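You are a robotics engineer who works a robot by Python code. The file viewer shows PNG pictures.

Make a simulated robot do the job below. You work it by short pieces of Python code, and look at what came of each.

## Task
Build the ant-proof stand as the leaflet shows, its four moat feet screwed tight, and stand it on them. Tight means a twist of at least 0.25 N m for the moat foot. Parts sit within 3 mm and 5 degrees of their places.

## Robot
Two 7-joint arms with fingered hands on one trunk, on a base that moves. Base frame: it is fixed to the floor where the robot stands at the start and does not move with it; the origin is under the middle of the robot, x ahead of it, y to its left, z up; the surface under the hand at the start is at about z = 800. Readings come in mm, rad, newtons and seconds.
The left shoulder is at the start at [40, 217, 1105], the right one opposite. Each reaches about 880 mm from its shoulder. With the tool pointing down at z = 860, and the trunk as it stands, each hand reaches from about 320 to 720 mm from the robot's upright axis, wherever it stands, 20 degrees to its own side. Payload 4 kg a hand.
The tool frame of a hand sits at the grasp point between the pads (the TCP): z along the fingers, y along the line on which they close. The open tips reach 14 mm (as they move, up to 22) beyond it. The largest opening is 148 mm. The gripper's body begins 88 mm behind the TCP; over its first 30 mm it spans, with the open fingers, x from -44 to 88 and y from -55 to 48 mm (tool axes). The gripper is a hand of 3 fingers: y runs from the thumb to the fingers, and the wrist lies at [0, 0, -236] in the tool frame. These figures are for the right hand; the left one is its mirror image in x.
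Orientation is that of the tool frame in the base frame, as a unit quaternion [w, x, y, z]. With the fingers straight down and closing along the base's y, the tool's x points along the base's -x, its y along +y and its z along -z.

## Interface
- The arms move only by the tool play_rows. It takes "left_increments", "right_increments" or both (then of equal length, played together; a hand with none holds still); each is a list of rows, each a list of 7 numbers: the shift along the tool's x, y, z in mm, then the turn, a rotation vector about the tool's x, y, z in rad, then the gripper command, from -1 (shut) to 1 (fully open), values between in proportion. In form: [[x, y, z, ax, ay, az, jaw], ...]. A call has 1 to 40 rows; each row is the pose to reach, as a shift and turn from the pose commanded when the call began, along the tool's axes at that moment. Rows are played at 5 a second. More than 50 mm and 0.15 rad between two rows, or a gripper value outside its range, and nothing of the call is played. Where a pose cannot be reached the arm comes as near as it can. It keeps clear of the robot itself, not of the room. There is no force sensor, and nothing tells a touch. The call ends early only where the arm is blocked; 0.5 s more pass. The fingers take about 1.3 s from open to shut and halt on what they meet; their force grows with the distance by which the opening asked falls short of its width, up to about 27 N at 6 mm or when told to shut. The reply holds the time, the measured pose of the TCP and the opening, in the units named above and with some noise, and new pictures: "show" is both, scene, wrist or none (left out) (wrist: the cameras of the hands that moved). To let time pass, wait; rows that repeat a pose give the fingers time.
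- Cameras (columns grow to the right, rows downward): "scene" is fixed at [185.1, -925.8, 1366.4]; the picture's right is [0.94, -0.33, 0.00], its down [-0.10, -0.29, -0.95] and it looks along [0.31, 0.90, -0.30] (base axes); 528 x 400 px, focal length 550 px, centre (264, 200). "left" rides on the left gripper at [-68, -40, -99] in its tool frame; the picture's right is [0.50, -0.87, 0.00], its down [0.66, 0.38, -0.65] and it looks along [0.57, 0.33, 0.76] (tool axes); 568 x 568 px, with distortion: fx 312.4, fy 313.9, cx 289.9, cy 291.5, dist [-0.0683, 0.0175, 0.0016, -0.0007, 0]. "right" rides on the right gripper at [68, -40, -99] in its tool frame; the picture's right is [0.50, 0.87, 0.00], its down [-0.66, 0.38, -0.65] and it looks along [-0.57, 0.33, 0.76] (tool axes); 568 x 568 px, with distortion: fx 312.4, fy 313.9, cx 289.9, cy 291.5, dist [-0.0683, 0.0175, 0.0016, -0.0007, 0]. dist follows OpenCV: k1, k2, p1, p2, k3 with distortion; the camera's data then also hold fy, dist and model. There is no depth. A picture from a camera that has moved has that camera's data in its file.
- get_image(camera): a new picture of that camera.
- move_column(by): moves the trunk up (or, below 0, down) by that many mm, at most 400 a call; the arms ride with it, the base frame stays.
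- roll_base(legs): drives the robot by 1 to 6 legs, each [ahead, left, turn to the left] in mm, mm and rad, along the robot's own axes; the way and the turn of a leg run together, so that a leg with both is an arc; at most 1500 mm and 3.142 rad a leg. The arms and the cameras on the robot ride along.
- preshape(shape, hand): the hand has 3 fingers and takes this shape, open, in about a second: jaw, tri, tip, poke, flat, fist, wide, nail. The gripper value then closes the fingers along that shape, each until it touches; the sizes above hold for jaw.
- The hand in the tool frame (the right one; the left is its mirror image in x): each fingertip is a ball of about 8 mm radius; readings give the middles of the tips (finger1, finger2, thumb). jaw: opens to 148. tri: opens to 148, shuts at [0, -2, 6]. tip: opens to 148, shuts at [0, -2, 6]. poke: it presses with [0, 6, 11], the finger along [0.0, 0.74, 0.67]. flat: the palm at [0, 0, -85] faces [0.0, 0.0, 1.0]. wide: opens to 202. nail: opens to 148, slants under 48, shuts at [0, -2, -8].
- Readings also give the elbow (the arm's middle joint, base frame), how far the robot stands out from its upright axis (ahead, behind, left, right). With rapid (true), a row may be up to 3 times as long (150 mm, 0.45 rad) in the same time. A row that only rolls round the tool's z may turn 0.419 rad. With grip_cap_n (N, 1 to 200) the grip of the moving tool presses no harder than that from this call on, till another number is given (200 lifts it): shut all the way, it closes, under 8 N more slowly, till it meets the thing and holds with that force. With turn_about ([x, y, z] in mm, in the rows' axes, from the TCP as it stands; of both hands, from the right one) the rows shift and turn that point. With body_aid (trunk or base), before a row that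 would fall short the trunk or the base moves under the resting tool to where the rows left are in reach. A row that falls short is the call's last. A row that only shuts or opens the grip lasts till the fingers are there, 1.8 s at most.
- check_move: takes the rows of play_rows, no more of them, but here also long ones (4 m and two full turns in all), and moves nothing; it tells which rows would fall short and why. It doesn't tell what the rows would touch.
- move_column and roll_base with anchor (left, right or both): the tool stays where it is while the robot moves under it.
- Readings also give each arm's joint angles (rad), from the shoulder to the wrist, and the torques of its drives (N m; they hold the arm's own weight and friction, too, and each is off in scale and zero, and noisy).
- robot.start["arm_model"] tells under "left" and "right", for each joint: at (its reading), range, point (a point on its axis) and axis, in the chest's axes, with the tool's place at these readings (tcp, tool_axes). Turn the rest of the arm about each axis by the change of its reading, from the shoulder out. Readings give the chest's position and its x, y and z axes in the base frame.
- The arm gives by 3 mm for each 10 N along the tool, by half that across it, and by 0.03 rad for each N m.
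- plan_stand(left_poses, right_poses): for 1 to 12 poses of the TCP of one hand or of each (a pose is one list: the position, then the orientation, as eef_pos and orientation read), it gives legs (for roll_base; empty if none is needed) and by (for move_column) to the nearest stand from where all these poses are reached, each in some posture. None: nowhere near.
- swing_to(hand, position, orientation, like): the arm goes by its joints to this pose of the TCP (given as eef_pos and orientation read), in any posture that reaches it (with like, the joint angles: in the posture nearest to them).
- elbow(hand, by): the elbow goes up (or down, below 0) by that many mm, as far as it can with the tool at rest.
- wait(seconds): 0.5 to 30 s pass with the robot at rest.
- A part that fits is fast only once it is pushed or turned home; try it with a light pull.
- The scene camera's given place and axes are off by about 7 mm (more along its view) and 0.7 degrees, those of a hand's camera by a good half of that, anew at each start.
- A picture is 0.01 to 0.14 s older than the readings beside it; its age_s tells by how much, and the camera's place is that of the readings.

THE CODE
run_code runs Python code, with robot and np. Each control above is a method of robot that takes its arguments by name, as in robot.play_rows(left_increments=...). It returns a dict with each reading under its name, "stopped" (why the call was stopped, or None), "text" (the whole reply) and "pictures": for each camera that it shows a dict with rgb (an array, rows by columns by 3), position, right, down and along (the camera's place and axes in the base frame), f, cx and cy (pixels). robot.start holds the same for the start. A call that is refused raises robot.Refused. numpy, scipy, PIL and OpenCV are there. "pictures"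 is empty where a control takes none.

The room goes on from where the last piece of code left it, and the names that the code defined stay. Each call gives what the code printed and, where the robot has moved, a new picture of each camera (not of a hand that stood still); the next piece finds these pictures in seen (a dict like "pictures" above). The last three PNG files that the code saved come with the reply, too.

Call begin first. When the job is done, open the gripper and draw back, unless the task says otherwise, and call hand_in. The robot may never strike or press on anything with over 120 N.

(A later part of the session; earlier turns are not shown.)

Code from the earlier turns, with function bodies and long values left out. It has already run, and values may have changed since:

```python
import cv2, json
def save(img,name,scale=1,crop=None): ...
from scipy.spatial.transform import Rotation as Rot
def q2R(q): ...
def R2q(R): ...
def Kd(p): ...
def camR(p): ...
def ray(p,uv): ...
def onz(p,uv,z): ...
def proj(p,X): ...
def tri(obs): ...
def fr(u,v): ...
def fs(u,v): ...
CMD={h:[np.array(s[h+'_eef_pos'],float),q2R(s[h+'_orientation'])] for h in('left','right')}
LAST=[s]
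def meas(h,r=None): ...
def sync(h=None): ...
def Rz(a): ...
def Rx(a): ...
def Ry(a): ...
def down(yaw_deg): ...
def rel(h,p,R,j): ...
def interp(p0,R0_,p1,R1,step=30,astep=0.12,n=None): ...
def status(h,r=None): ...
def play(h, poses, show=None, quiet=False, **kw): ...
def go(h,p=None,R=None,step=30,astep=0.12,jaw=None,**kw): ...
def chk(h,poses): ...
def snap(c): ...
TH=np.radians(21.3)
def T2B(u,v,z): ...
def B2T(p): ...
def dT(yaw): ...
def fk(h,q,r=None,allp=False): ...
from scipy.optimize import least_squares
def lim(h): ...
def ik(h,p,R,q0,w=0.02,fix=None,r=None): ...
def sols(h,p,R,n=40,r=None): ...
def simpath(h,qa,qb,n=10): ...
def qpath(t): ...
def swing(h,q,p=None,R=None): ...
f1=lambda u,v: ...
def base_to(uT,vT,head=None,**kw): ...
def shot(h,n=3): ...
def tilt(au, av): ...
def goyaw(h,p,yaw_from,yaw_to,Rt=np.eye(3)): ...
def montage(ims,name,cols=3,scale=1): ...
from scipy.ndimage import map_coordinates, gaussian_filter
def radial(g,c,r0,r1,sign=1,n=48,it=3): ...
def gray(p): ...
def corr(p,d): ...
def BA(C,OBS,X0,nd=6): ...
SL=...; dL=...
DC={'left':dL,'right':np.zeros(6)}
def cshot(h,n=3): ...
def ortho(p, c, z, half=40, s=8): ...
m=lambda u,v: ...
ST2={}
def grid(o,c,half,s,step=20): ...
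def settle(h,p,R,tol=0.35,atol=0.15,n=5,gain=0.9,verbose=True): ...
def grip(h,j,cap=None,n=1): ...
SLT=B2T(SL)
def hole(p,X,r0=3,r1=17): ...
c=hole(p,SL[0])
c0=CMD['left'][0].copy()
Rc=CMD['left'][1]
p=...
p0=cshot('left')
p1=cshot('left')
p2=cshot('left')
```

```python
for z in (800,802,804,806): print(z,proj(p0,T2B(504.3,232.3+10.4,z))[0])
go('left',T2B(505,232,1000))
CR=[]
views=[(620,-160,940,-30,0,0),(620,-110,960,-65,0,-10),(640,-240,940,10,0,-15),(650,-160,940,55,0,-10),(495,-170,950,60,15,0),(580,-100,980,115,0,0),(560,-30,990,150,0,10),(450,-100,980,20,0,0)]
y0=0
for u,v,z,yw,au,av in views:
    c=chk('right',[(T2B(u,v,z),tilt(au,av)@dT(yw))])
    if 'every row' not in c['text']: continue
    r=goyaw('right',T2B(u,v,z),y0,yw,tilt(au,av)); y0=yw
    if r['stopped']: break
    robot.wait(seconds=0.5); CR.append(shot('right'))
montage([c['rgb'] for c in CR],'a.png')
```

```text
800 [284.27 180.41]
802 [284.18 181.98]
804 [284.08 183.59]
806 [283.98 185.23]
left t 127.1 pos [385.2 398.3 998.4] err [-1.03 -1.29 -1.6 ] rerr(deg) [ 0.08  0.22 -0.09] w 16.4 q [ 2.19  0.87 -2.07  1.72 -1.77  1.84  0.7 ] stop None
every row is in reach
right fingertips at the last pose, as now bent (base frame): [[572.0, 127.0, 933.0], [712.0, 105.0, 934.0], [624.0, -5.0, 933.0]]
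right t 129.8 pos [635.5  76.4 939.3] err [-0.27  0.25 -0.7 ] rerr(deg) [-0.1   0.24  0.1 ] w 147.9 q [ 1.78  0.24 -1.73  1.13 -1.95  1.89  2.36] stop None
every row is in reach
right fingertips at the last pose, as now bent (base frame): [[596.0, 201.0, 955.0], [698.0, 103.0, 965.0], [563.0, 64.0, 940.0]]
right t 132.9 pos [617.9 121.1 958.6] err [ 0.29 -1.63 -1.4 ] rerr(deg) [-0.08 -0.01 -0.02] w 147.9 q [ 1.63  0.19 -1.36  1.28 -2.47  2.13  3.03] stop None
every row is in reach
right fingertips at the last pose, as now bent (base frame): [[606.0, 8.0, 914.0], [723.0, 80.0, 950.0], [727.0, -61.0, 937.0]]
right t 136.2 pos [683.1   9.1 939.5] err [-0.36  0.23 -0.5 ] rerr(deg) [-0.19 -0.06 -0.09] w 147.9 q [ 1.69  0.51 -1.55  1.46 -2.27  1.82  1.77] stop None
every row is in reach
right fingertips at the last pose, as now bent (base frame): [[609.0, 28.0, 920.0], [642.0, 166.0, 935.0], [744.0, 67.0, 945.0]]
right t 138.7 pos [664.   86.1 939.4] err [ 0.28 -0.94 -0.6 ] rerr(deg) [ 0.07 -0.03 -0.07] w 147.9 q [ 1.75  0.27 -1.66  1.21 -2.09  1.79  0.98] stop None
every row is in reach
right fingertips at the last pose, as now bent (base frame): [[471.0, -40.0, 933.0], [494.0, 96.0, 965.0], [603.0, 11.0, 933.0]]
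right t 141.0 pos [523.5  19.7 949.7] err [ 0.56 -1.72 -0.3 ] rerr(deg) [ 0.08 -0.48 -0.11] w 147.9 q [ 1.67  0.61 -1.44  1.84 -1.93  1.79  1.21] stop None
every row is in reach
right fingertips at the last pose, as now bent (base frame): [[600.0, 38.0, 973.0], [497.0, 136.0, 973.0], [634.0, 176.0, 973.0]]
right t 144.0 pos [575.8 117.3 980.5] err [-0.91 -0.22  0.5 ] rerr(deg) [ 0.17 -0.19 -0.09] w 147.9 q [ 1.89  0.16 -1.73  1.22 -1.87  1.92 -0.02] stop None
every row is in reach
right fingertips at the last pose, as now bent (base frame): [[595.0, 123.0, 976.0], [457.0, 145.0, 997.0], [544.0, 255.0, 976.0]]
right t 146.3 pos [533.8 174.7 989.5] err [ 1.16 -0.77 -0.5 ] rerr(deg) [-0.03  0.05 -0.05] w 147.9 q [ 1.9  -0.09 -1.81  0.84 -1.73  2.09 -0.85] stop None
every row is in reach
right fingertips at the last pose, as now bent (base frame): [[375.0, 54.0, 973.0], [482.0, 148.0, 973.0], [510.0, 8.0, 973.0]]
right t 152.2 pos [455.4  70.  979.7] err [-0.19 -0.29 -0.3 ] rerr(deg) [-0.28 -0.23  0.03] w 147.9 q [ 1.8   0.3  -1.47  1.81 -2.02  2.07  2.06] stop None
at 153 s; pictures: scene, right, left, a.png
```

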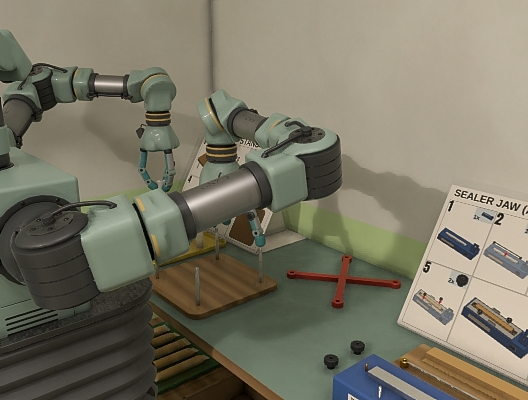

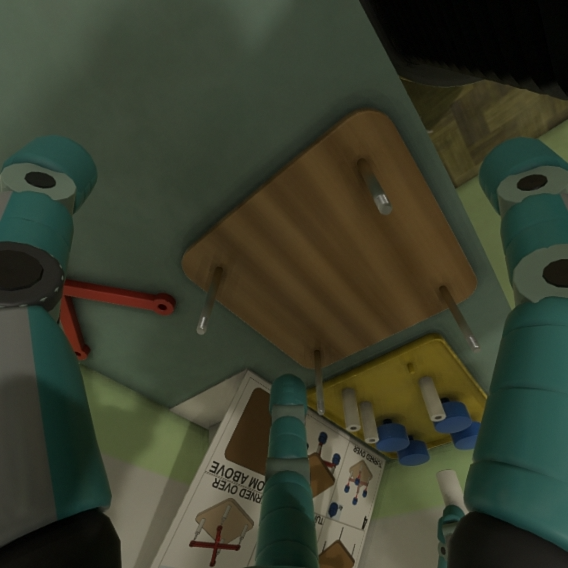

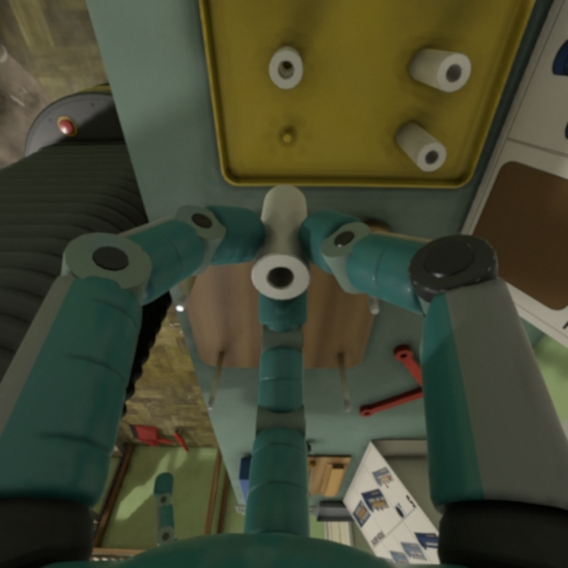

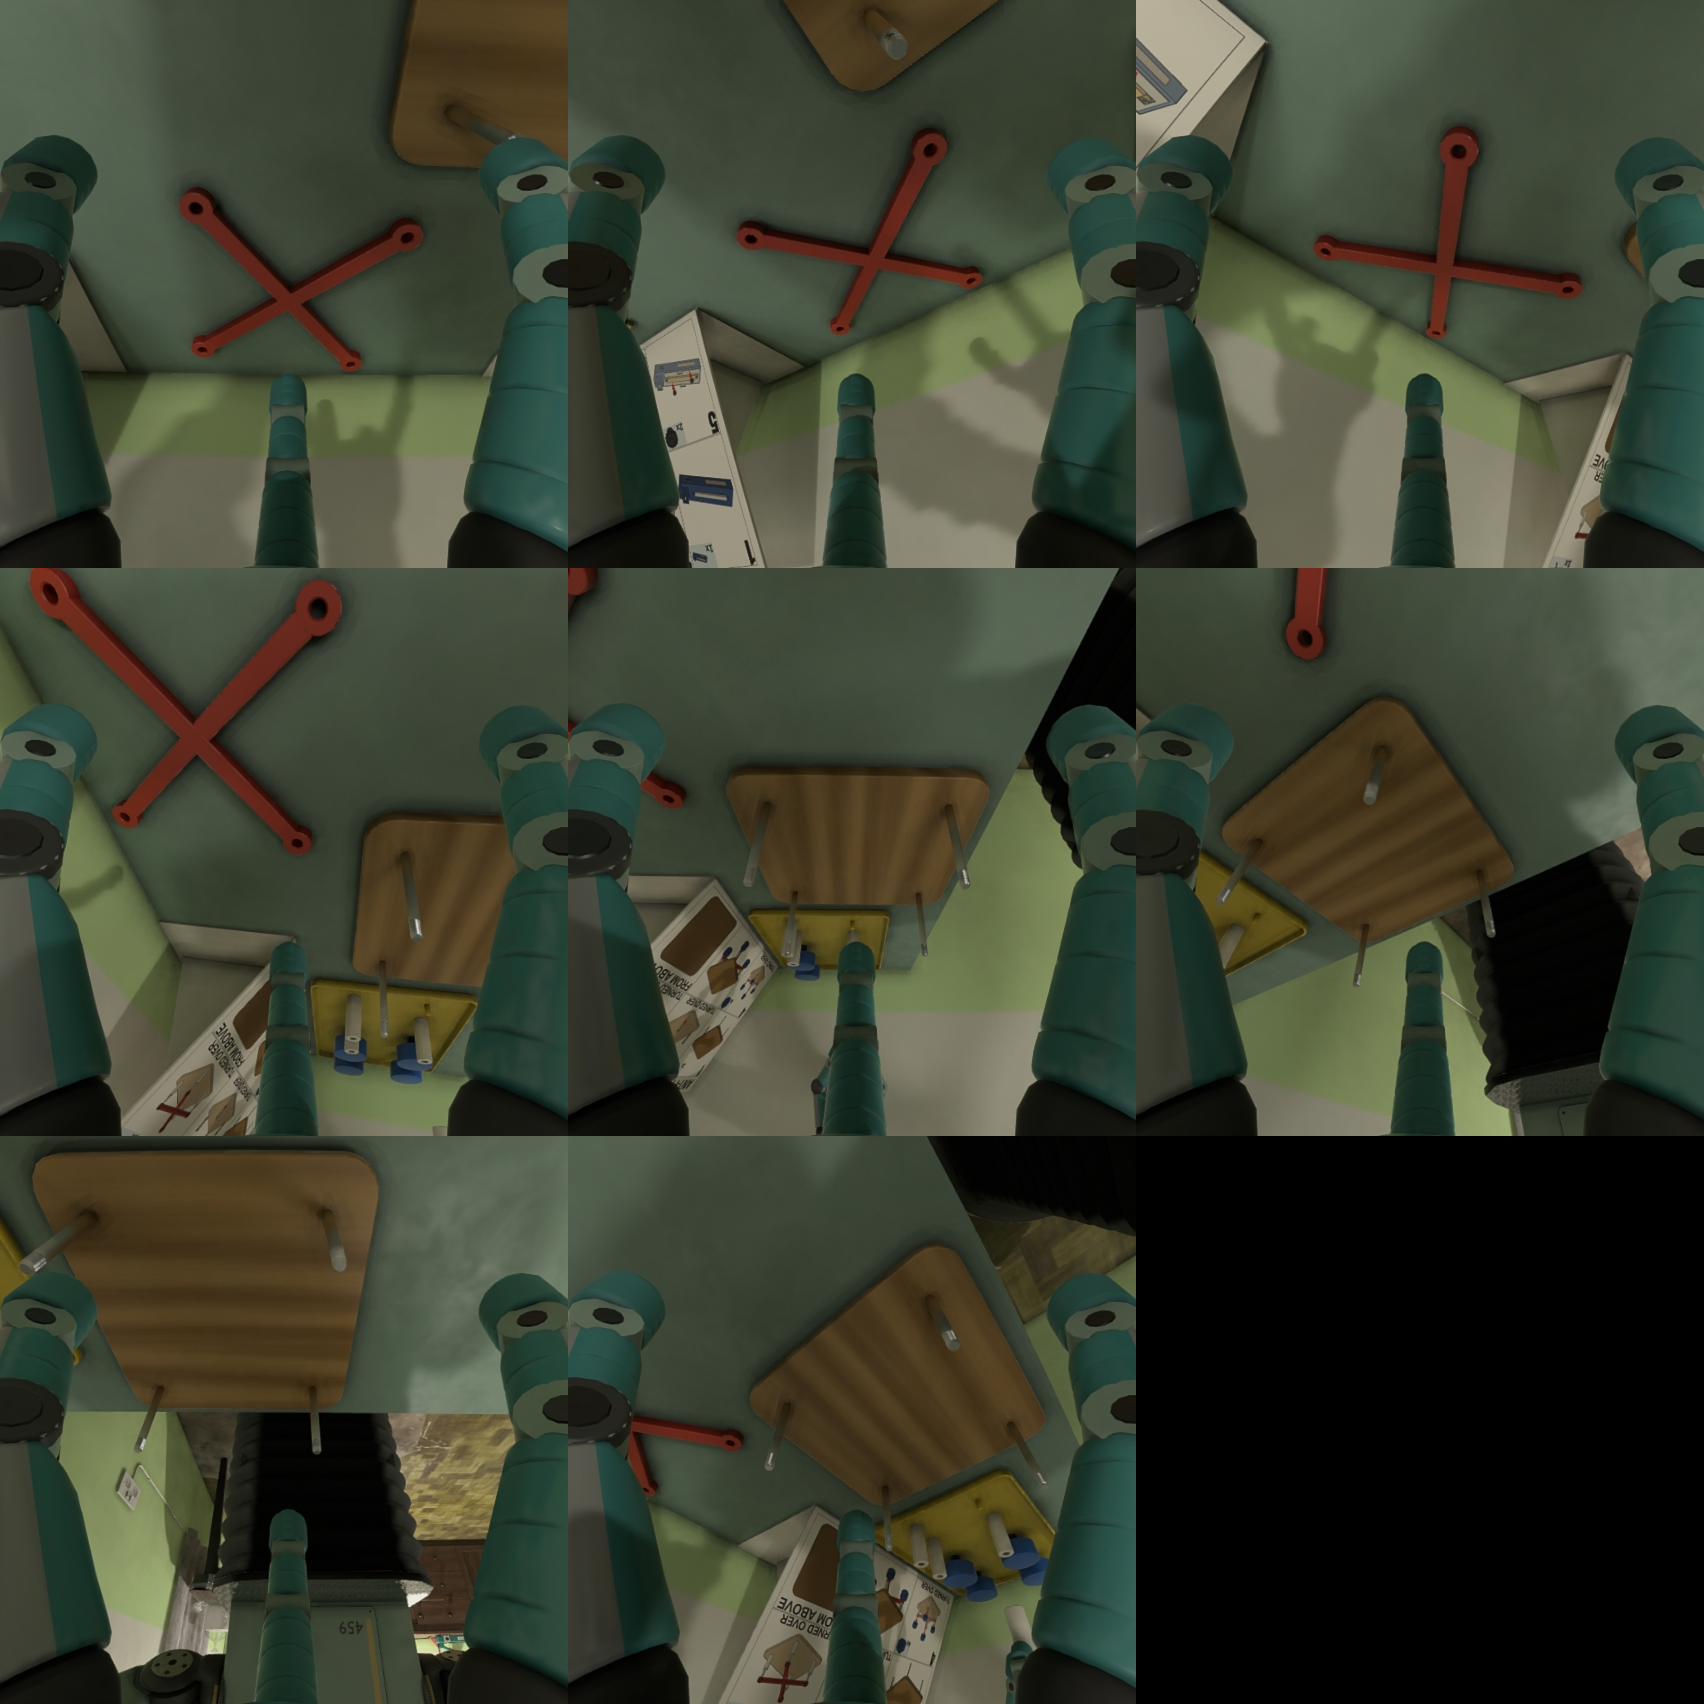

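```python
names=['A','B','C','D','NR','FR','NL','FL']
ob={0:dict(D=(195,208),A=(407,237),C=(202,349),B=(350,363)),1:dict(D=(750,239),A=(930,149),C=(840,327),B=(972,279),FR=(896,46)),
2:dict(D=(1458,151),A=(1568,289),C=(1325,250),B=(1436,332)),3:dict(D=(318,607),C=(50,591),B=(125,817),A=(297,843),FR=(418,936),FL=(385,1035)),
4:dict(A=(669,799),FR=(748,883),NR=(966,885),NL=(925,954)),5:dict(A=(1304,638),FR=(1370,799),FL=(1225,897),NL=(1356,984),NR=(1491,934)),
6:dict(FL=(27,1267),FR=(340,1265),NL=(138,1450),NR=(317,1450)),7:dict(A=(732,1442),NR=(953,1344),FR=(769,1466),NL=(1044,1482),FL=(890,1549))}
OB=[]
for i,o in ob.items():
    for k,uv in o.items():
        c=np.array(m(*uv),float)
        if k in 'ABCD':
            g=CR[i]['rgb'][...,0].astype(float); c,e=radial(gaussian_filter(g,0.6),c,1.5,(13 if c[1]<160 else 8))
        OB.append((i,names.index(k),c))
X0=[T2B(683,-62,808),T2B(850,-90,808),T2B(830,-260,808),T2B(657,-236,808)]+[T2B(*ST2[k]) for k in names[4:]]
dR,XR,res=BA(CR,OB,X0); print(B2T(XR)); print(np.abs(res).max())
CRc=[corr(p,dR) for p in CR]; tiles=[]
for i,j,c in OB:
    X=XR[j]; t=ortho(CRc[i],B2T(X),X[2],15,6); cv2.circle(t,(90,90),28 if j<4 else 19,(0,255,255),1); cv2.putText(t,names[j]+str(i),(2,14),0,0.5,(255,255,0)); tiles.append(t)
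montage(tiles,'a.png',cols=8)
```

```text
rms 1.0161210701476593 d [0.3  2.96 4.38] [ 0.41  0.06 -0.13] [] sd [0.81 2.   1.4 ] [0.23 0.2  0.16] []
[[ 674.87  -62.27  813.04]
 [ 842.19  -87.    813.53]
 [ 817.89 -255.46  813.39]
 [ 649.47 -230.86  813.77]
 [ 410.31  -56.7   901.37]
 [ 579.76  -57.57  901.37]
 [ 411.02  113.86  899.62]
 [ 580.48  113.3   900.69]]
5.253491800309121
at 153 s; pictures: a.png
```

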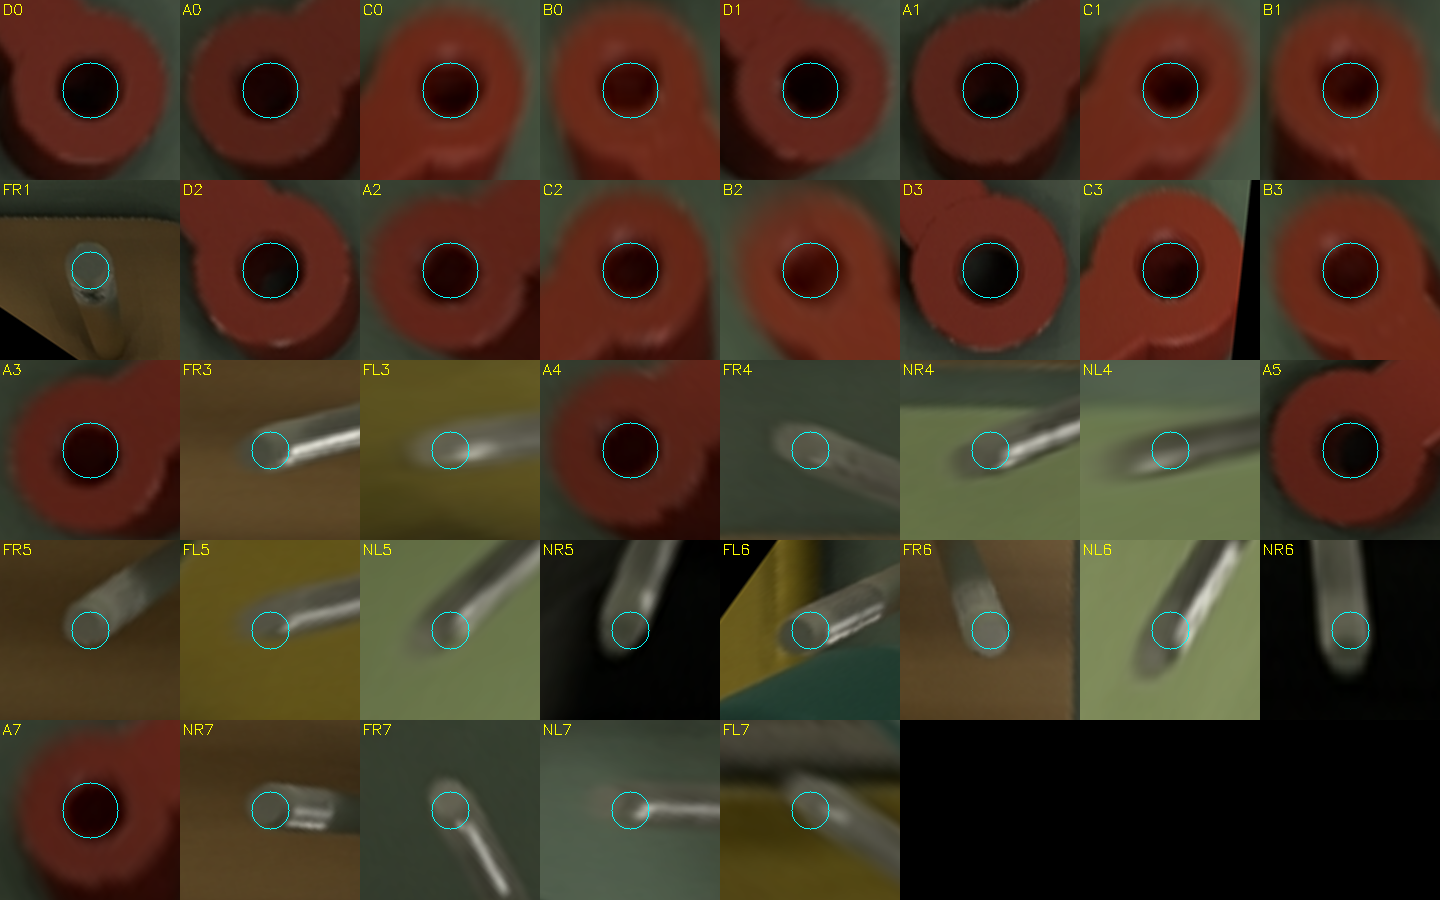

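```python
fix={'FR1':(90,81),'FR3':(78,92),'FL3':(70,92),'FR4':(72,83),'NR4':(72,97),'NL4':(45,101),'FR5':(85,86),'FL5':(76,93),'NL5':(68,98),'NR5':(81,99),'FL6':(81,95),'FR6':(89,97),'NL6':(74,120),'NR6':(87,111),'NR7':(86,83),'FR7':(87,81),'NL7':(70,88),'FL7':(77,72)}
OB2=[]
for i,j,c in OB:
    k=names[j]+str(i)
    if k in fix:
        x,y=fix[k]; cc=B2T(XR[j]); c=proj(CRc[i],T2B(cc[0]-(y-89.5)/6,cc[1]-(x-89.5)/6,cc[2]))[0]
    OB2.append((i,j,c))
def BA2(C,OBS,X0,prior):
    def f(x):
        d=x[:6];X=x[6:].reshape(-1,3); cs=[corr(p,d) for p in C]
        return np.r_[np.concatenate([proj(cs[i],X[j])[0]-c for i,j,c in OBS]),prior(X)]
    o=least_squares(f,np.r_[np.zeros(6),np.ravel(X0)],loss='soft_l1',f_scale=1.0,x_scale='jac')
    print('rms',o.fun.std(),o.x[:3],np.degrees(o.x[3:6])); return o.x[:6],o.x[6:].reshape(-1,3)
_,X=BA2(CR,OB2,XR,lambda X:[]); print(B2T(X))
dR,XR=BA2(CR,OB2,XR,lambda X:3*(X[4:,2]-899.3)); print(B2T(XR))
DC['right']=dR; CRc=[corr(p,dR) for p in CR]
montage([grid(ortho(CRc[i],(746,-159),XR[0][2],120,3),(746,-159),120,3) for i in (0,3)],'a.png',cols=2)
```

```text
rms 0.5207301319034745 [0.31 2.07 4.06] [ 0.26  0.06 -0.13]
[[ 674.87  -62.24  812.84]
 [ 842.31  -86.99  813.61]
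 [ 817.59 -255.57  813.64]
 [ 649.46 -231.09  813.3 ]
 [ 410.54  -56.73  902.94]
 [ 580.19  -57.48  902.64]
 [ 410.93  114.06  902.09]
 [ 580.92  112.53  902.89]]
rms 0.5703872090569378 [ 0.11 -0.42  6.02] [ 0.22  0.13 -0.2 ]
[[ 675.06  -61.95  809.37]
 [ 843.47  -86.42  809.76]
 [ 818.86 -255.76  809.9 ]
 [ 650.11 -231.47  809.35]
 [ 410.2   -56.77  899.38]
 [ 580.24  -57.35  899.31]
 [ 410.51  113.78  899.26]
 [ 580.57  112.99  899.35]]
at 153 s; pictures: a.png
```

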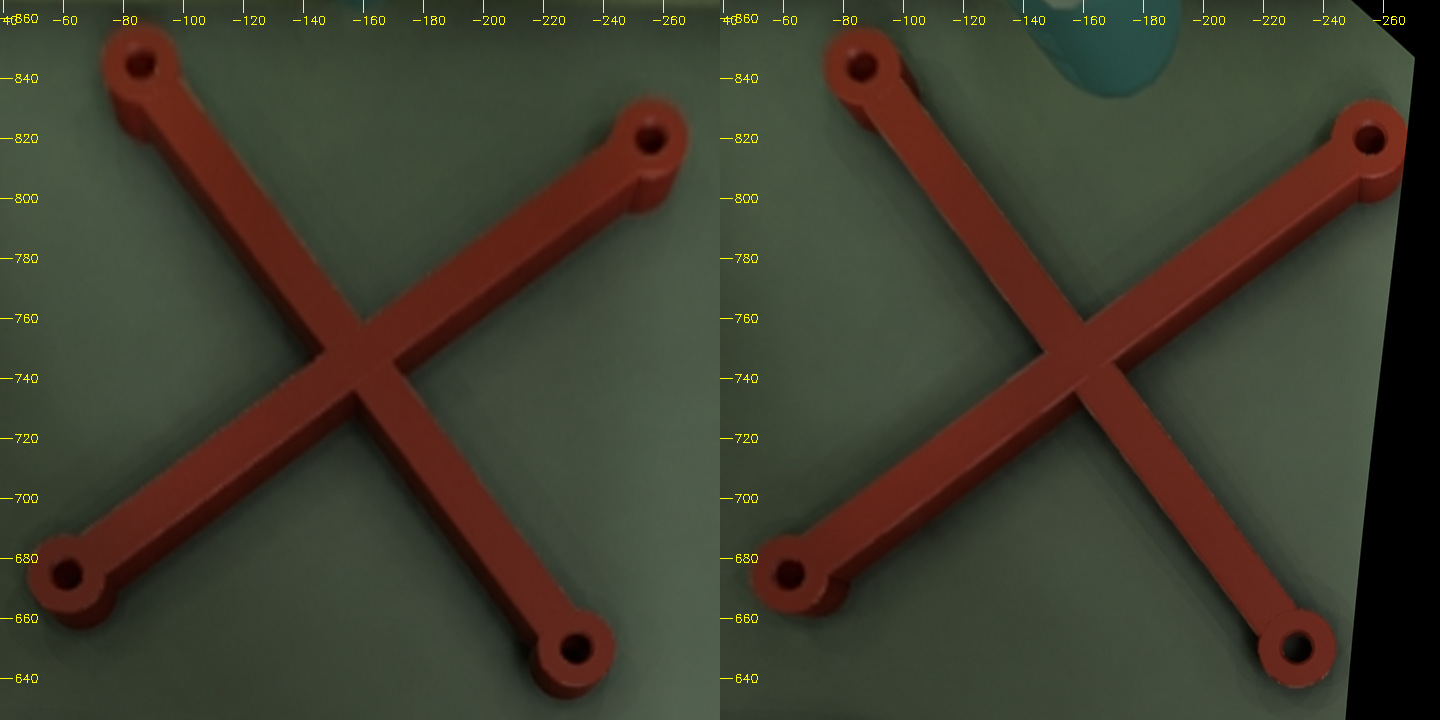

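```python
STUD={'NR':np.array([410.0,-56.5,899.3]),'FR':np.array([580.1,-57.5,899.3]),'NL':np.array([410.7,113.9,899.3]),'FL':np.array([580.9,112.8,899.3])}
Rside=tilt(29,0)@dT(60)
go('right',T2B(495,-190,980),dT(60))
r=chk('right',[(T2B(495,-190,890),Rside)])
if 'every row' in r['text']: go('right',T2B(495,-190,890),Rside)
r=chk('left',[(T2B(580,-57.5,1000),dT(-330)),(T2B(580,-57.5,857),dT(-330))])
r=chk('left',[(T2B(410,-57.5,1000),dT(-330)),(T2B(410,-57.5,857),dT(-330))])
goyaw('left',T2B(580,-57.5,1000),-240,-330)
go('left',T2B(580,-57.5,985))
pl=cshot('left'); pr=cshot('right')
montage([pl['rgb'],pr['rgb'][::-1,::-1]],'a.png',cols=2,scale=1.6)
```

```text
right t 154.5 pos [530.2   1.7 977.9] err [-0.   -1.09 -2.1 ] rerr(deg) [-0.16  0.01  0.1 ] w 147.9 q [ 1.88  0.5  -1.62  1.76 -1.94  1.98  1.13] stop None
every row is in reach
right fingertips at the last pose, as now bent (base frame): [[476.0, -54.0, 864.0], [503.0, 72.0, 924.0], [609.0, -3.0, 864.0]]
right t 156.8 pos [530.9   1.9 888.7] err [ 0.7  -0.89 -1.3 ] rerr(deg) [ 0.12 -0.17 -0.15] w 147.9 q [ 1.43  0.79 -1.36  1.89 -1.83  1.49  1.15] stop None
every row is in reach
left fingertips at the last pose, as now bent (base frame): [[563.0, 171.0, 851.0], [547.0, 150.0, 851.0], [573.0, 145.0, 851.0]]
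every row is in reach
left fingertips at the last pose, as now bent (base frame): [[404.0, 110.0, 851.0], [388.0, 88.0, 851.0], [414.0, 84.0, 851.0]]
left t 160.3 pos [ 560.1  153.3 1000.5] err [-1.17 -3.81  0.5 ] rerr(deg) [ 0.21  0.1  -0.12] w 0.3 q [ 2.02  0.13 -1.92  1.19 -1.62  1.8  -0.65] stop None
left t 161.9 pos [560.6 155.6 986.3] err [-0.67 -1.51  1.3 ] rerr(deg) [0.21 0.1  0.04] w 0.3 q [ 2.    0.14 -1.92  1.22 -1.63  1.77 -0.62] stop None
at 162 s; pictures: scene, right, left, a.png
```

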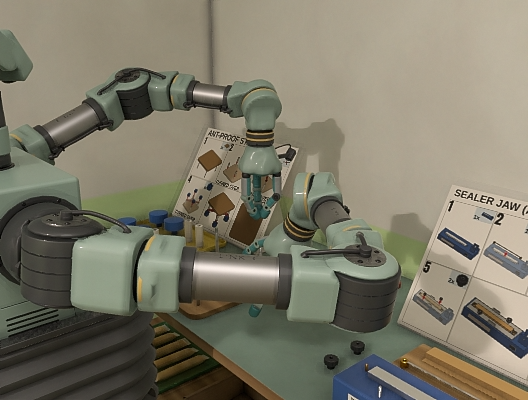

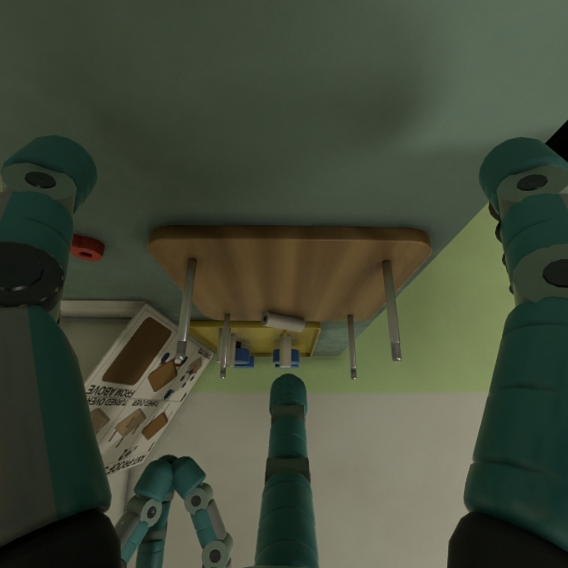

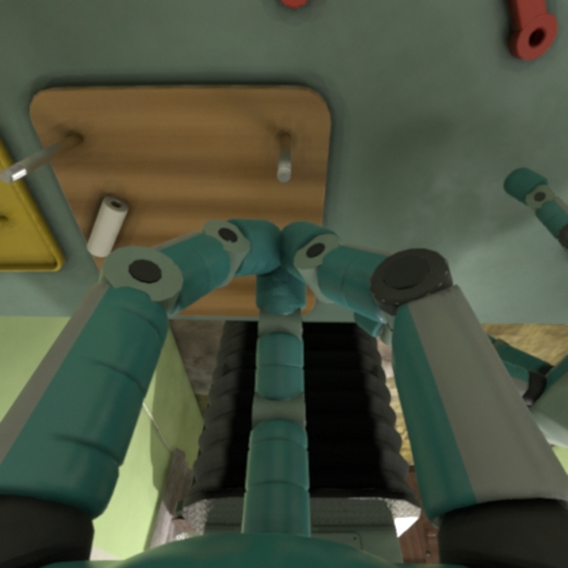

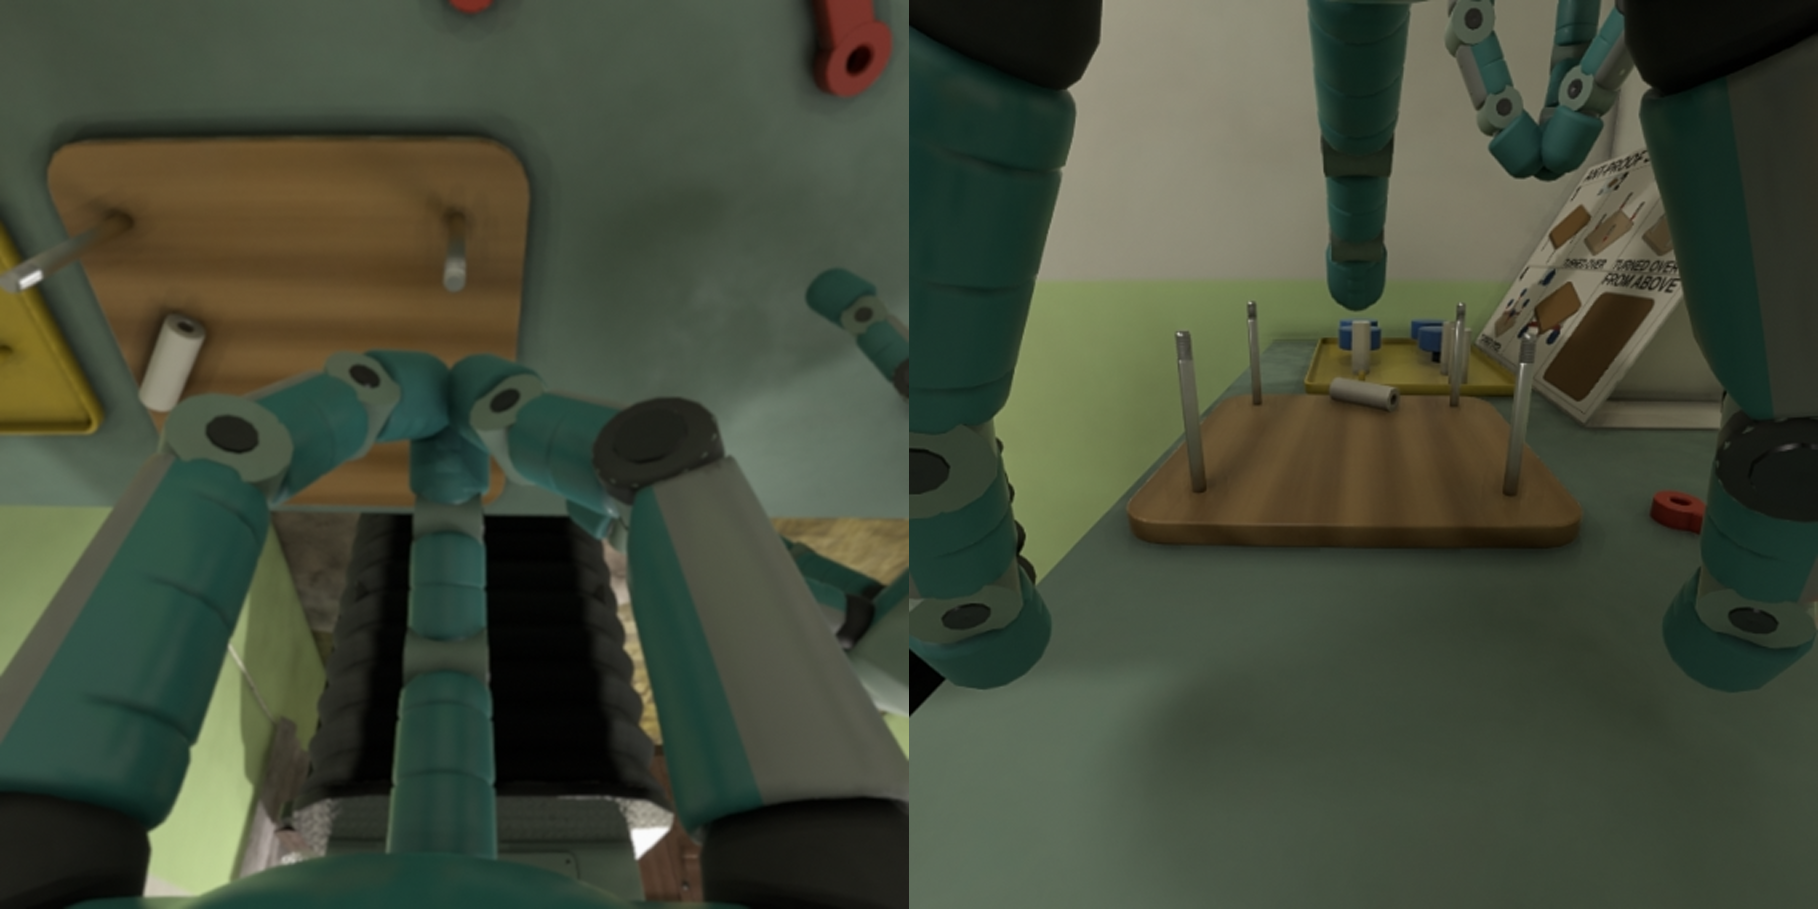

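```python
grip('left',0.3)
go('left',T2B(500,120,960),dT(-330))
a=cshot('left')
go('left',T2B(500,110,960),dT(-240))
b=cshot('left'); pr=cshot('right')
montage([grid(ortho(p,(495,110),822.5,70,5),(495,110),70,5,10) for p in (a,b)],'a.png',cols=2)
save(pr['rgb'][::-1,::-1],'b.png',4,(130,150,430,350))
save(CR[7]['rgb'][::-1,::-1],'c.png',4,(40,0,200,150))
```

```text
left grip 96.5 [[-48.3, 28.1, 5.8], [47.4, 27.4, 6.1], [-0.5, -55.6, 5.8]]
left t 165.9 pos [420.5 291.6 960.7] err [-1.76 -1.83  0.7 ] rerr(deg) [0.1  0.05 0.04] w 96.5 q [ 2.08  0.67 -1.98  1.83 -1.72  1.69 -0.52] stop None
left t 169.5 pos [425.1 281.6 959.6] err [-0.79 -2.51 -0.4 ] rerr(deg) [-0.51 -0.06 -0.09] w 96.5 q [ 2.02  0.67 -1.89  1.82 -1.77  1.75  1.06] stop None
at 169 s; pictures: scene, left, a.png, b.png, c.png
```

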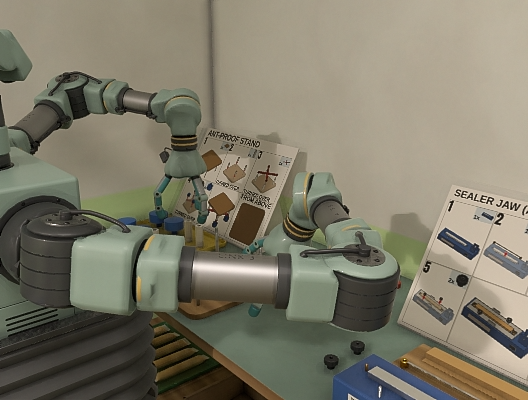

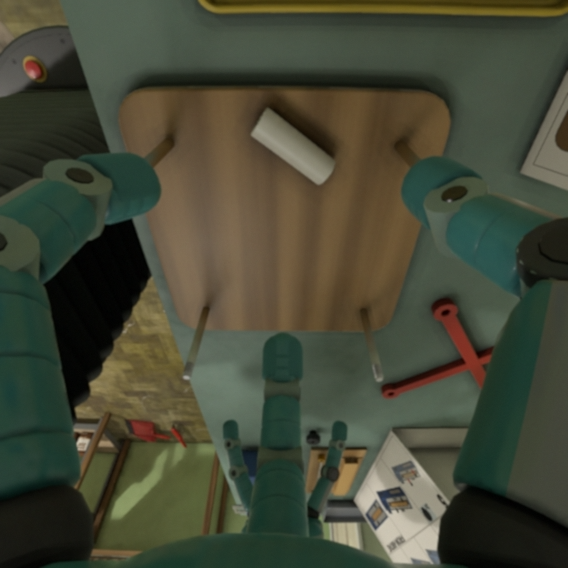

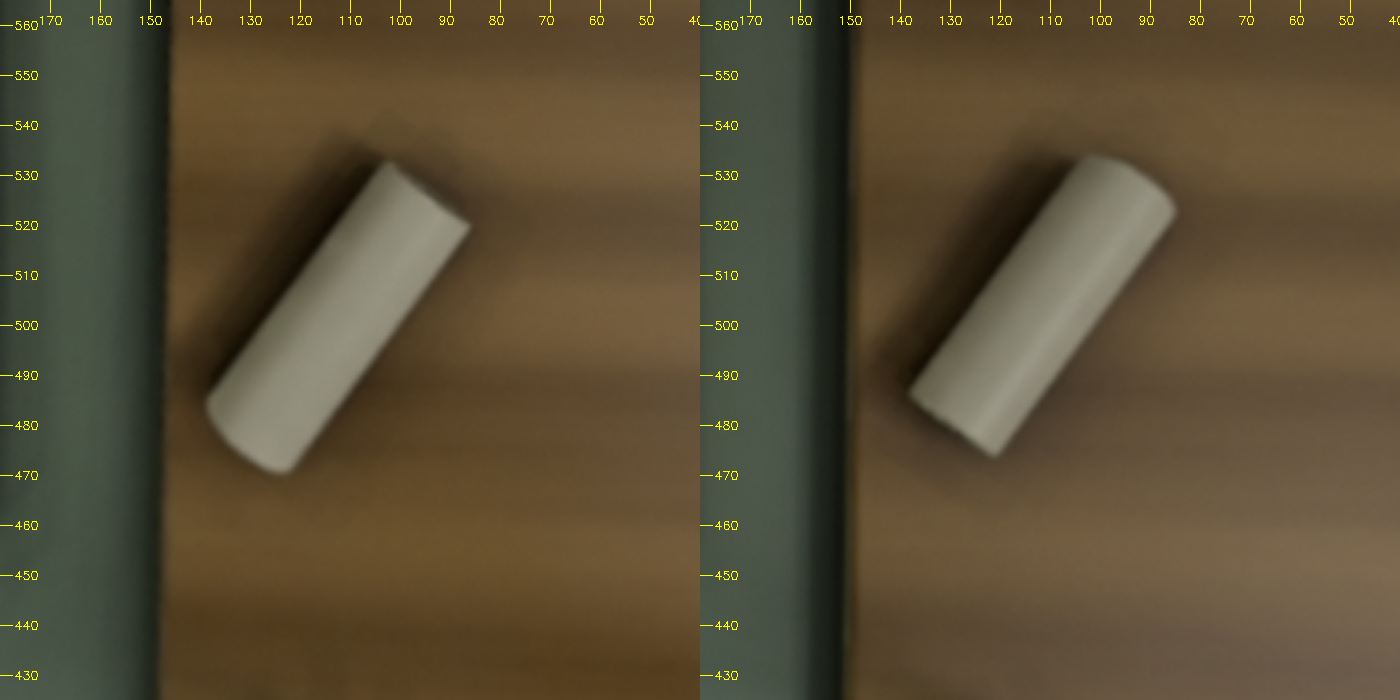

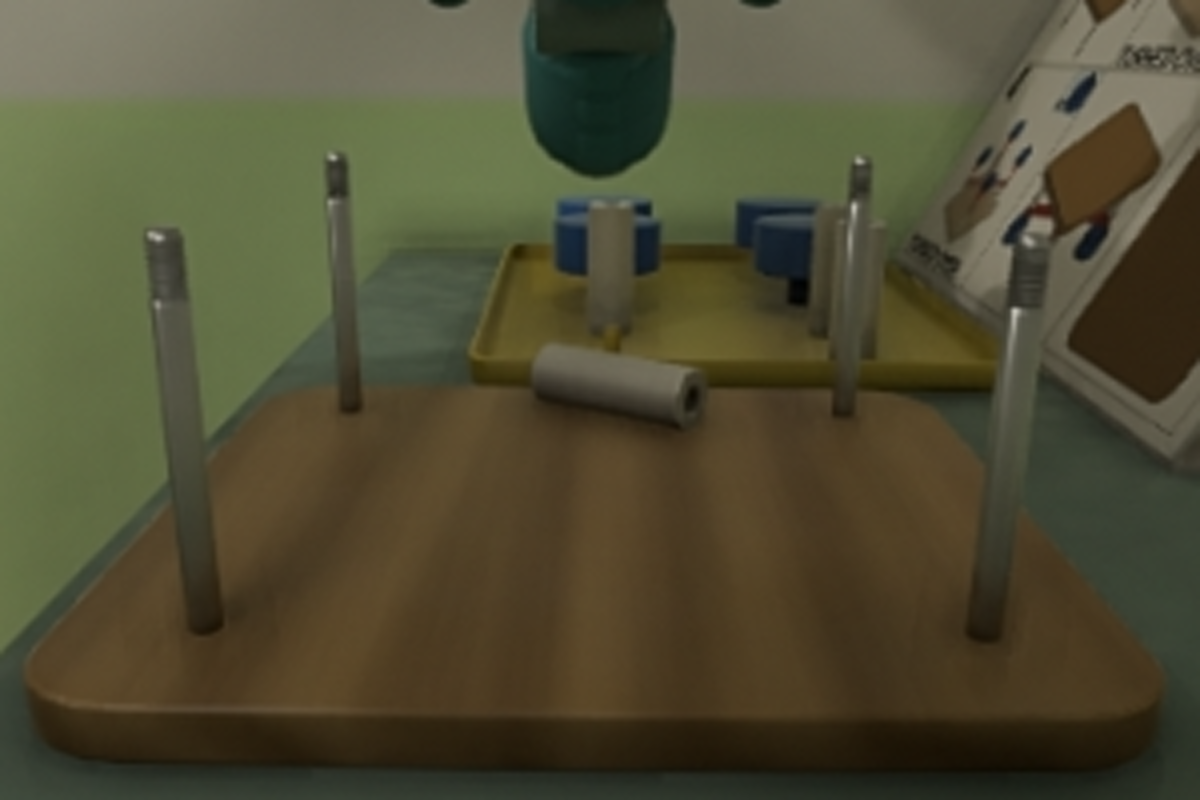

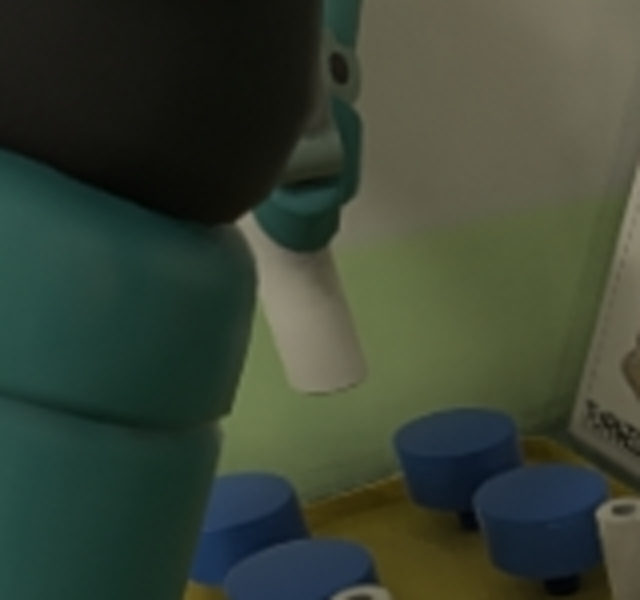

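```python
Rp=dT(-396.3); cS=T2B(502.7,112,828.5); pP=cS+5.3*Rp[:,1]
grip('left',-0.15)
goyaw('left',pP+[0,0,105],-240,-396.3)
pr=cshot('right')
def vplane(p,c,n_deg,half=60,s=5,zc=None):
    # vertical plane through table point c, picture's right = heading n_deg in table axes
    a=(np.arange(int(2*half*s))+0.5)/s-half
    Z,A=np.meshgrid(c[2]-a,a,indexing='ij'); d=np.array([np.cos(np.radians(n_deg)),np.sin(np.radians(n_deg))])
    X=(Rz(TH)@np.stack([c[0]+A.ravel()*d[0],c[1]+A.ravel()*d[1],Z.ravel()])).T
    K,d=Kd(p); Xc=(X-p['position'])@camR(p); x=Xc[:,0]/Xc[:,2]; y=Xc[:,1]/Xc[:,2]; r2=x*x+y*y
    k=1+d[0]*r2+d[1]*r2*r2; xd=x*k+2*d[2]*x*y+d[3]*(r2+2*x*x); yd=y*k+d[2]*(r2+2*y*y)+2*d[3]*x*y
    o=cv2.remap(p['rgb'],(K[0,0]*xd+K[0,2]).reshape(A.shape).astype(np.float32),(K[1,1]*yd+K[1,2]).reshape(A.shape).astype(np.float32),cv2.INTER_CUBIC)
    return o
def vgrid(o,c,half,s,step=10):
    o=o.copy()
    for a in np.arange(np.ceil((c[2]-half)/step)*step,c[2]+half,step):
        y=int((c[2]+half-a)*s); cv2.line(o,(0,y),(10,y),(255,255,0),1); cv2.putText(o,str(int(a)),(12,y+4),0,0.4,(255,255,0))
    for a in np.arange(-(half//step)*step,half,step):
        x=int((half+a)*s); cv2.line(o,(x,0),(x,10),(255,255,0),1); cv2.putText(o,str(int(a)),(x-10,22),0,0.4,(255,255,0))
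    return o
c=B2T(meas('left')[0]); print(c)
save(vgrid(vplane(pr,c+[0,0,10],0,130,4),c+[0,0,10],130,4),'a.png')
def hor(psi): # left tool horizontal, x down, heading psi
    z=T2B(np.cos(np.radians(psi)),np.sin(np.radians(psi)),0); x=np.array([0,0,-1.]); return np.array([x,np.cross(z,x),z]).T
for k in('FL','FR'):
  for psi in(-36,-60):
    q=LAST[0]['left_joint angles']
    for a,b in interp(CMD['left'][0],CMD['left'][1],T2B(*STUD[k][:2],950),hor(psi),n=8)+[(T2B(*STUD[k][:2],890),hor(psi))]:
        q,e=ik('left',a,b,q)
    pts=fk('left',q,allp=True)[2]; print(k,psi,q,round(e,1),B2T(pts[3]),B2T(pts[5]))
    chk('left',[(T2B(*STUD[k][:2],950),hor(psi)),(T2B(*STUD[k][:2],890),hor(psi))])
```

```text
left grip 61.4 [[-34.4, 20.0, 5.9], [33.9, 20.1, 5.7], [0.5, -40.3, 5.5]]
left t 176.9 pos [429.6 291.3 934.2] err [ 0.55 -0.78  0.7 ] rerr(deg) [-0.21  0.14  0.07] w 61.9 q [ 2.08  0.65 -2.05  1.81 -1.69  1.59 -1.65] stop None
[506.07 115.35 934.2 ]
FL -36 [ 0.33  0.91 -0.59  2.01 -2.86  0.16 -0.99] 0.0 [163.05 413.34 877.17] [390.24 251.22 890.01]
every row is in reach
left fingertips at the last pose, as now bent (base frame): [[510.0, 333.0, 924.0], [510.0, 332.0, 856.0], [495.0, 274.0, 890.0]]
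FL -60 [ 0.35  0.55 -0.05  1.65 -1.57  1.18 -3.  ] 0.4 [195.46 325.23 809.64] [462.78 316.61 890.43]
every row is in reach
left fingertips at the last pose, as now bent (base frame): [[517.0, 327.0, 924.0], [517.0, 326.0, 856.0], [479.0, 280.0, 890.0]]
FR -36 [ 0.18 -0.1  -0.09  2.06 -2.7   1.   -2.44] 0.0 [154.06  95.36 740.25] [389.44  80.92 890.07]
left hand would fall short: row 1, 2 (row 1: joint 5 at its end (1 is at the shoulder); short by 61.0 mm and 0.506 rad; another posture of the arm reaches the last pose; with body_aid the robot looks for a place from which the rows are in reach)
left fingertips at the last pose, as now bent (base frame): [[571.0, 174.0, 924.0], [571.0, 173.0, 856.0], [556.0, 115.0, 890.0]]
FR -60 [ 0.92  0.76 -1.3   1.81 -2.47 -0.11 -1.11] 0.0 [292.89 365.6  927.2 ] [462.22 146.5  890.02]
every row is in reach
left fingertips at the last pose, as now bent (base frame): [[577.0, 168.0, 924.0], [577.0, 167.0, 856.0], [540.0, 121.0, 890.0]]
at 177 s; pictures: scene, left, a.png
```

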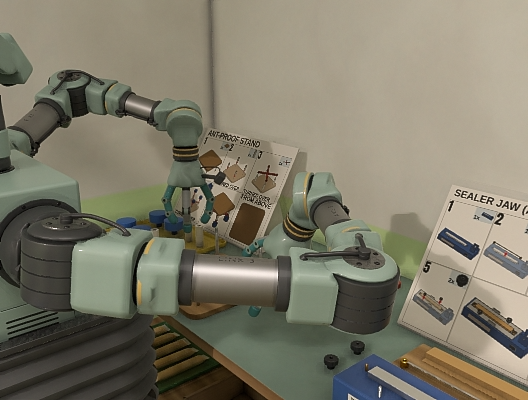

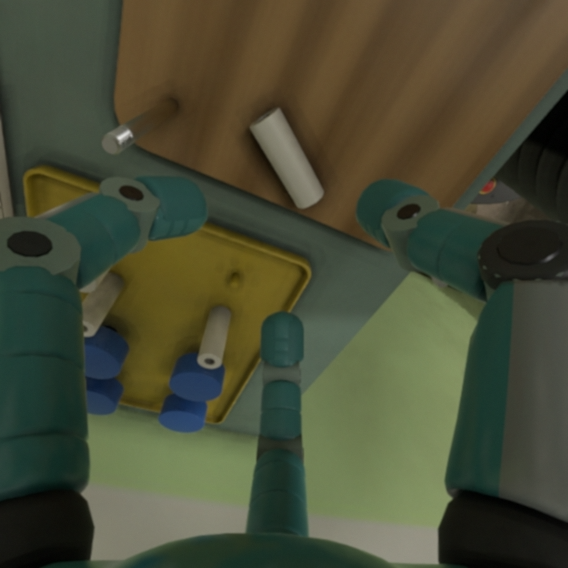

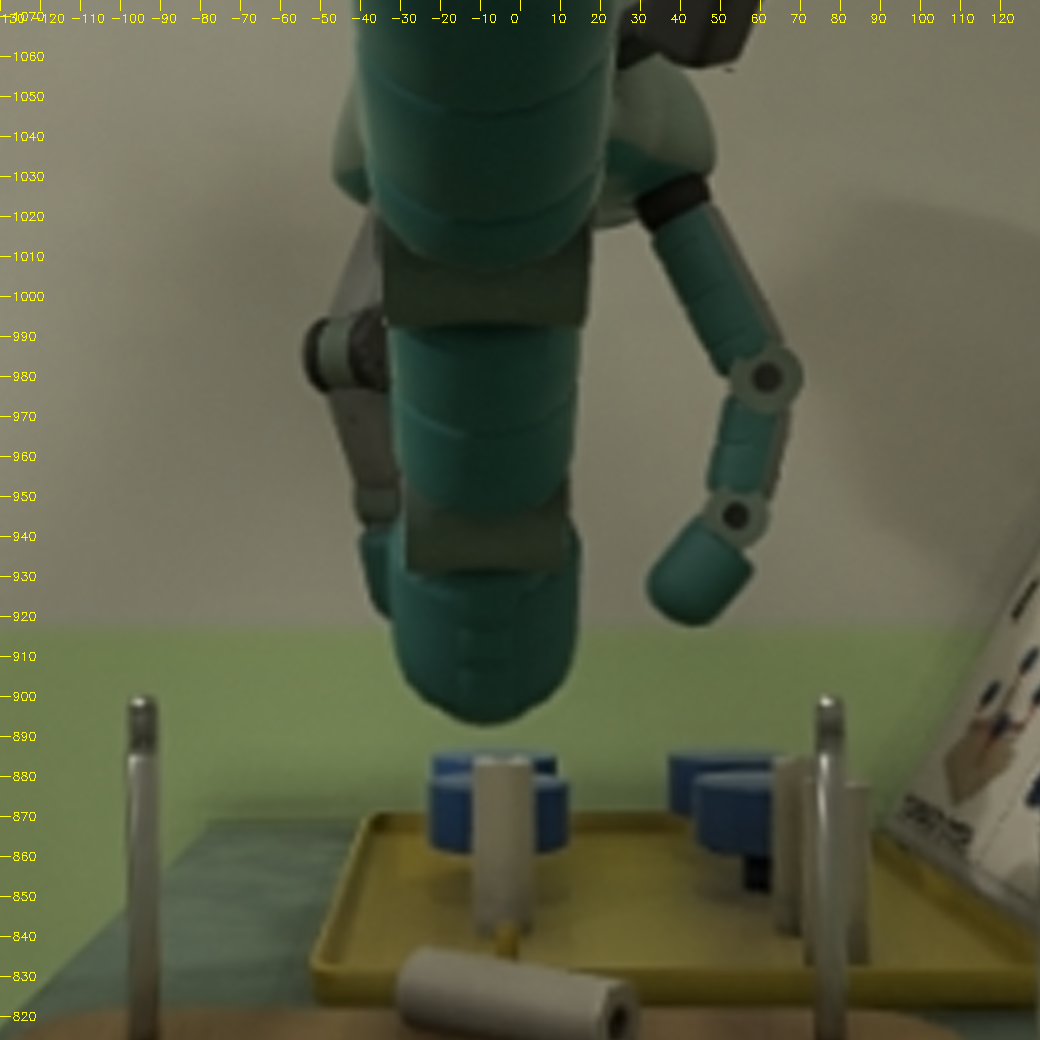

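```python
def horR(psi):
    z=T2B(np.cos(np.radians(psi)),np.sin(np.radians(psi)),0); x=np.array([0,0,1.]); return np.array([x,np.cross(z,x),z]).T
q=LAST[0]['right_joint angles']
for yw in (60,100,143.7): q,e=ik('right',T2B(500,108,828.5),dT(yw),q)
print('pick',q,e)
for k in('FR','NR'):
  for psi in(60,75,90):
    print(k,psi)
    for q in sols('right',T2B(*STUD[k][:2],885),horR(psi),n=14):
        pts=fk('right',q,allp=True)[2]
        if pts[3][2]>930: print('  ',q,B2T(pts[3]).round())
```

```text
pick [ 1.63 -0.35 -1.79  0.96 -1.9   1.69 -0.17] 3.555353792338707e-06
FR 60
   [ 1.52  0.54 -2.23  1.79 -1.12 -0.81 -1.72] [ 383. -466. 1058.]
   [ 1.39  0.61 -2.02  1.79 -1.22 -0.63 -1.83] [ 367. -485. 1023.]
   [ 1.48  0.57 -2.15  1.79  1.59  0.75  1.  ] [ 378. -474. 1045.]
   [ 1.35  0.62 -1.95  1.79  1.6   0.57  0.99] [ 362. -489. 1012.]
FR 75
   [ 1.61  0.45 -2.4   1.55 -1.58 -0.98 -1.08] [ 398. -439. 1084.]
   [ 1.12  0.63 -1.52  1.55 -2.86 -0.48 -0.45] [ 341. -489.  955.]
   [ 1.32  0.61 -1.86  1.55  0.58  0.59  1.98] [ 363. -484. 1005.]
   [ 1.25  0.62 -1.73  1.55  0.41  0.53  2.14] [ 355. -487.  987.]
   [ 1.19  0.63 -1.64  1.55  0.25  0.5   2.27] [ 349. -489.  973.]
FR 90
   [ 1.36  0.49 -1.91  1.24 -2.48 -1.04 -0.35] [ 385. -447. 1012.]
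   [ 1.31  0.51 -1.8   1.24 -2.62 -1.01 -0.27] [ 379. -451.  998.]
   [ 1.07  0.5  -1.32  1.24 -0.57  1.02  2.68] [ 355. -450.  936.]
   [ 1.22  0.52 -1.62  1.24 -0.22  0.99  2.47] [ 370. -454.  975.]
NR 60
   [ 1.24  0.72 -2.07  2.35 -0.76 -0.93 -2.49] [ 330. -520.  982.]
   [ 1.35  0.67 -2.22  2.35  1.81  1.06  0.21] [ 349. -506. 1006.]
NR 75
   [ 1.65  0.52 -2.57  2.19 -1.15 -1.09 -1.78] [ 384. -468. 1092.]
   [ 1.55  0.63 -2.39  2.19 -1.24 -0.89 -1.87] [ 365. -499. 1063.]
NR 90
   [ 1.55  0.65 -2.3   1.99  0.84  0.77  1.49] [ 363. -502. 1064.]
   [ 1.52  0.66 -2.26  1.99  0.81  0.74  1.52] [ 359. -506. 1057.]
   [ 1.27  0.77 -1.89  1.99  0.43  0.51  1.97] [ 325. -533.  999.]
at 177 s; pictures: none, as the robot has not moved
```

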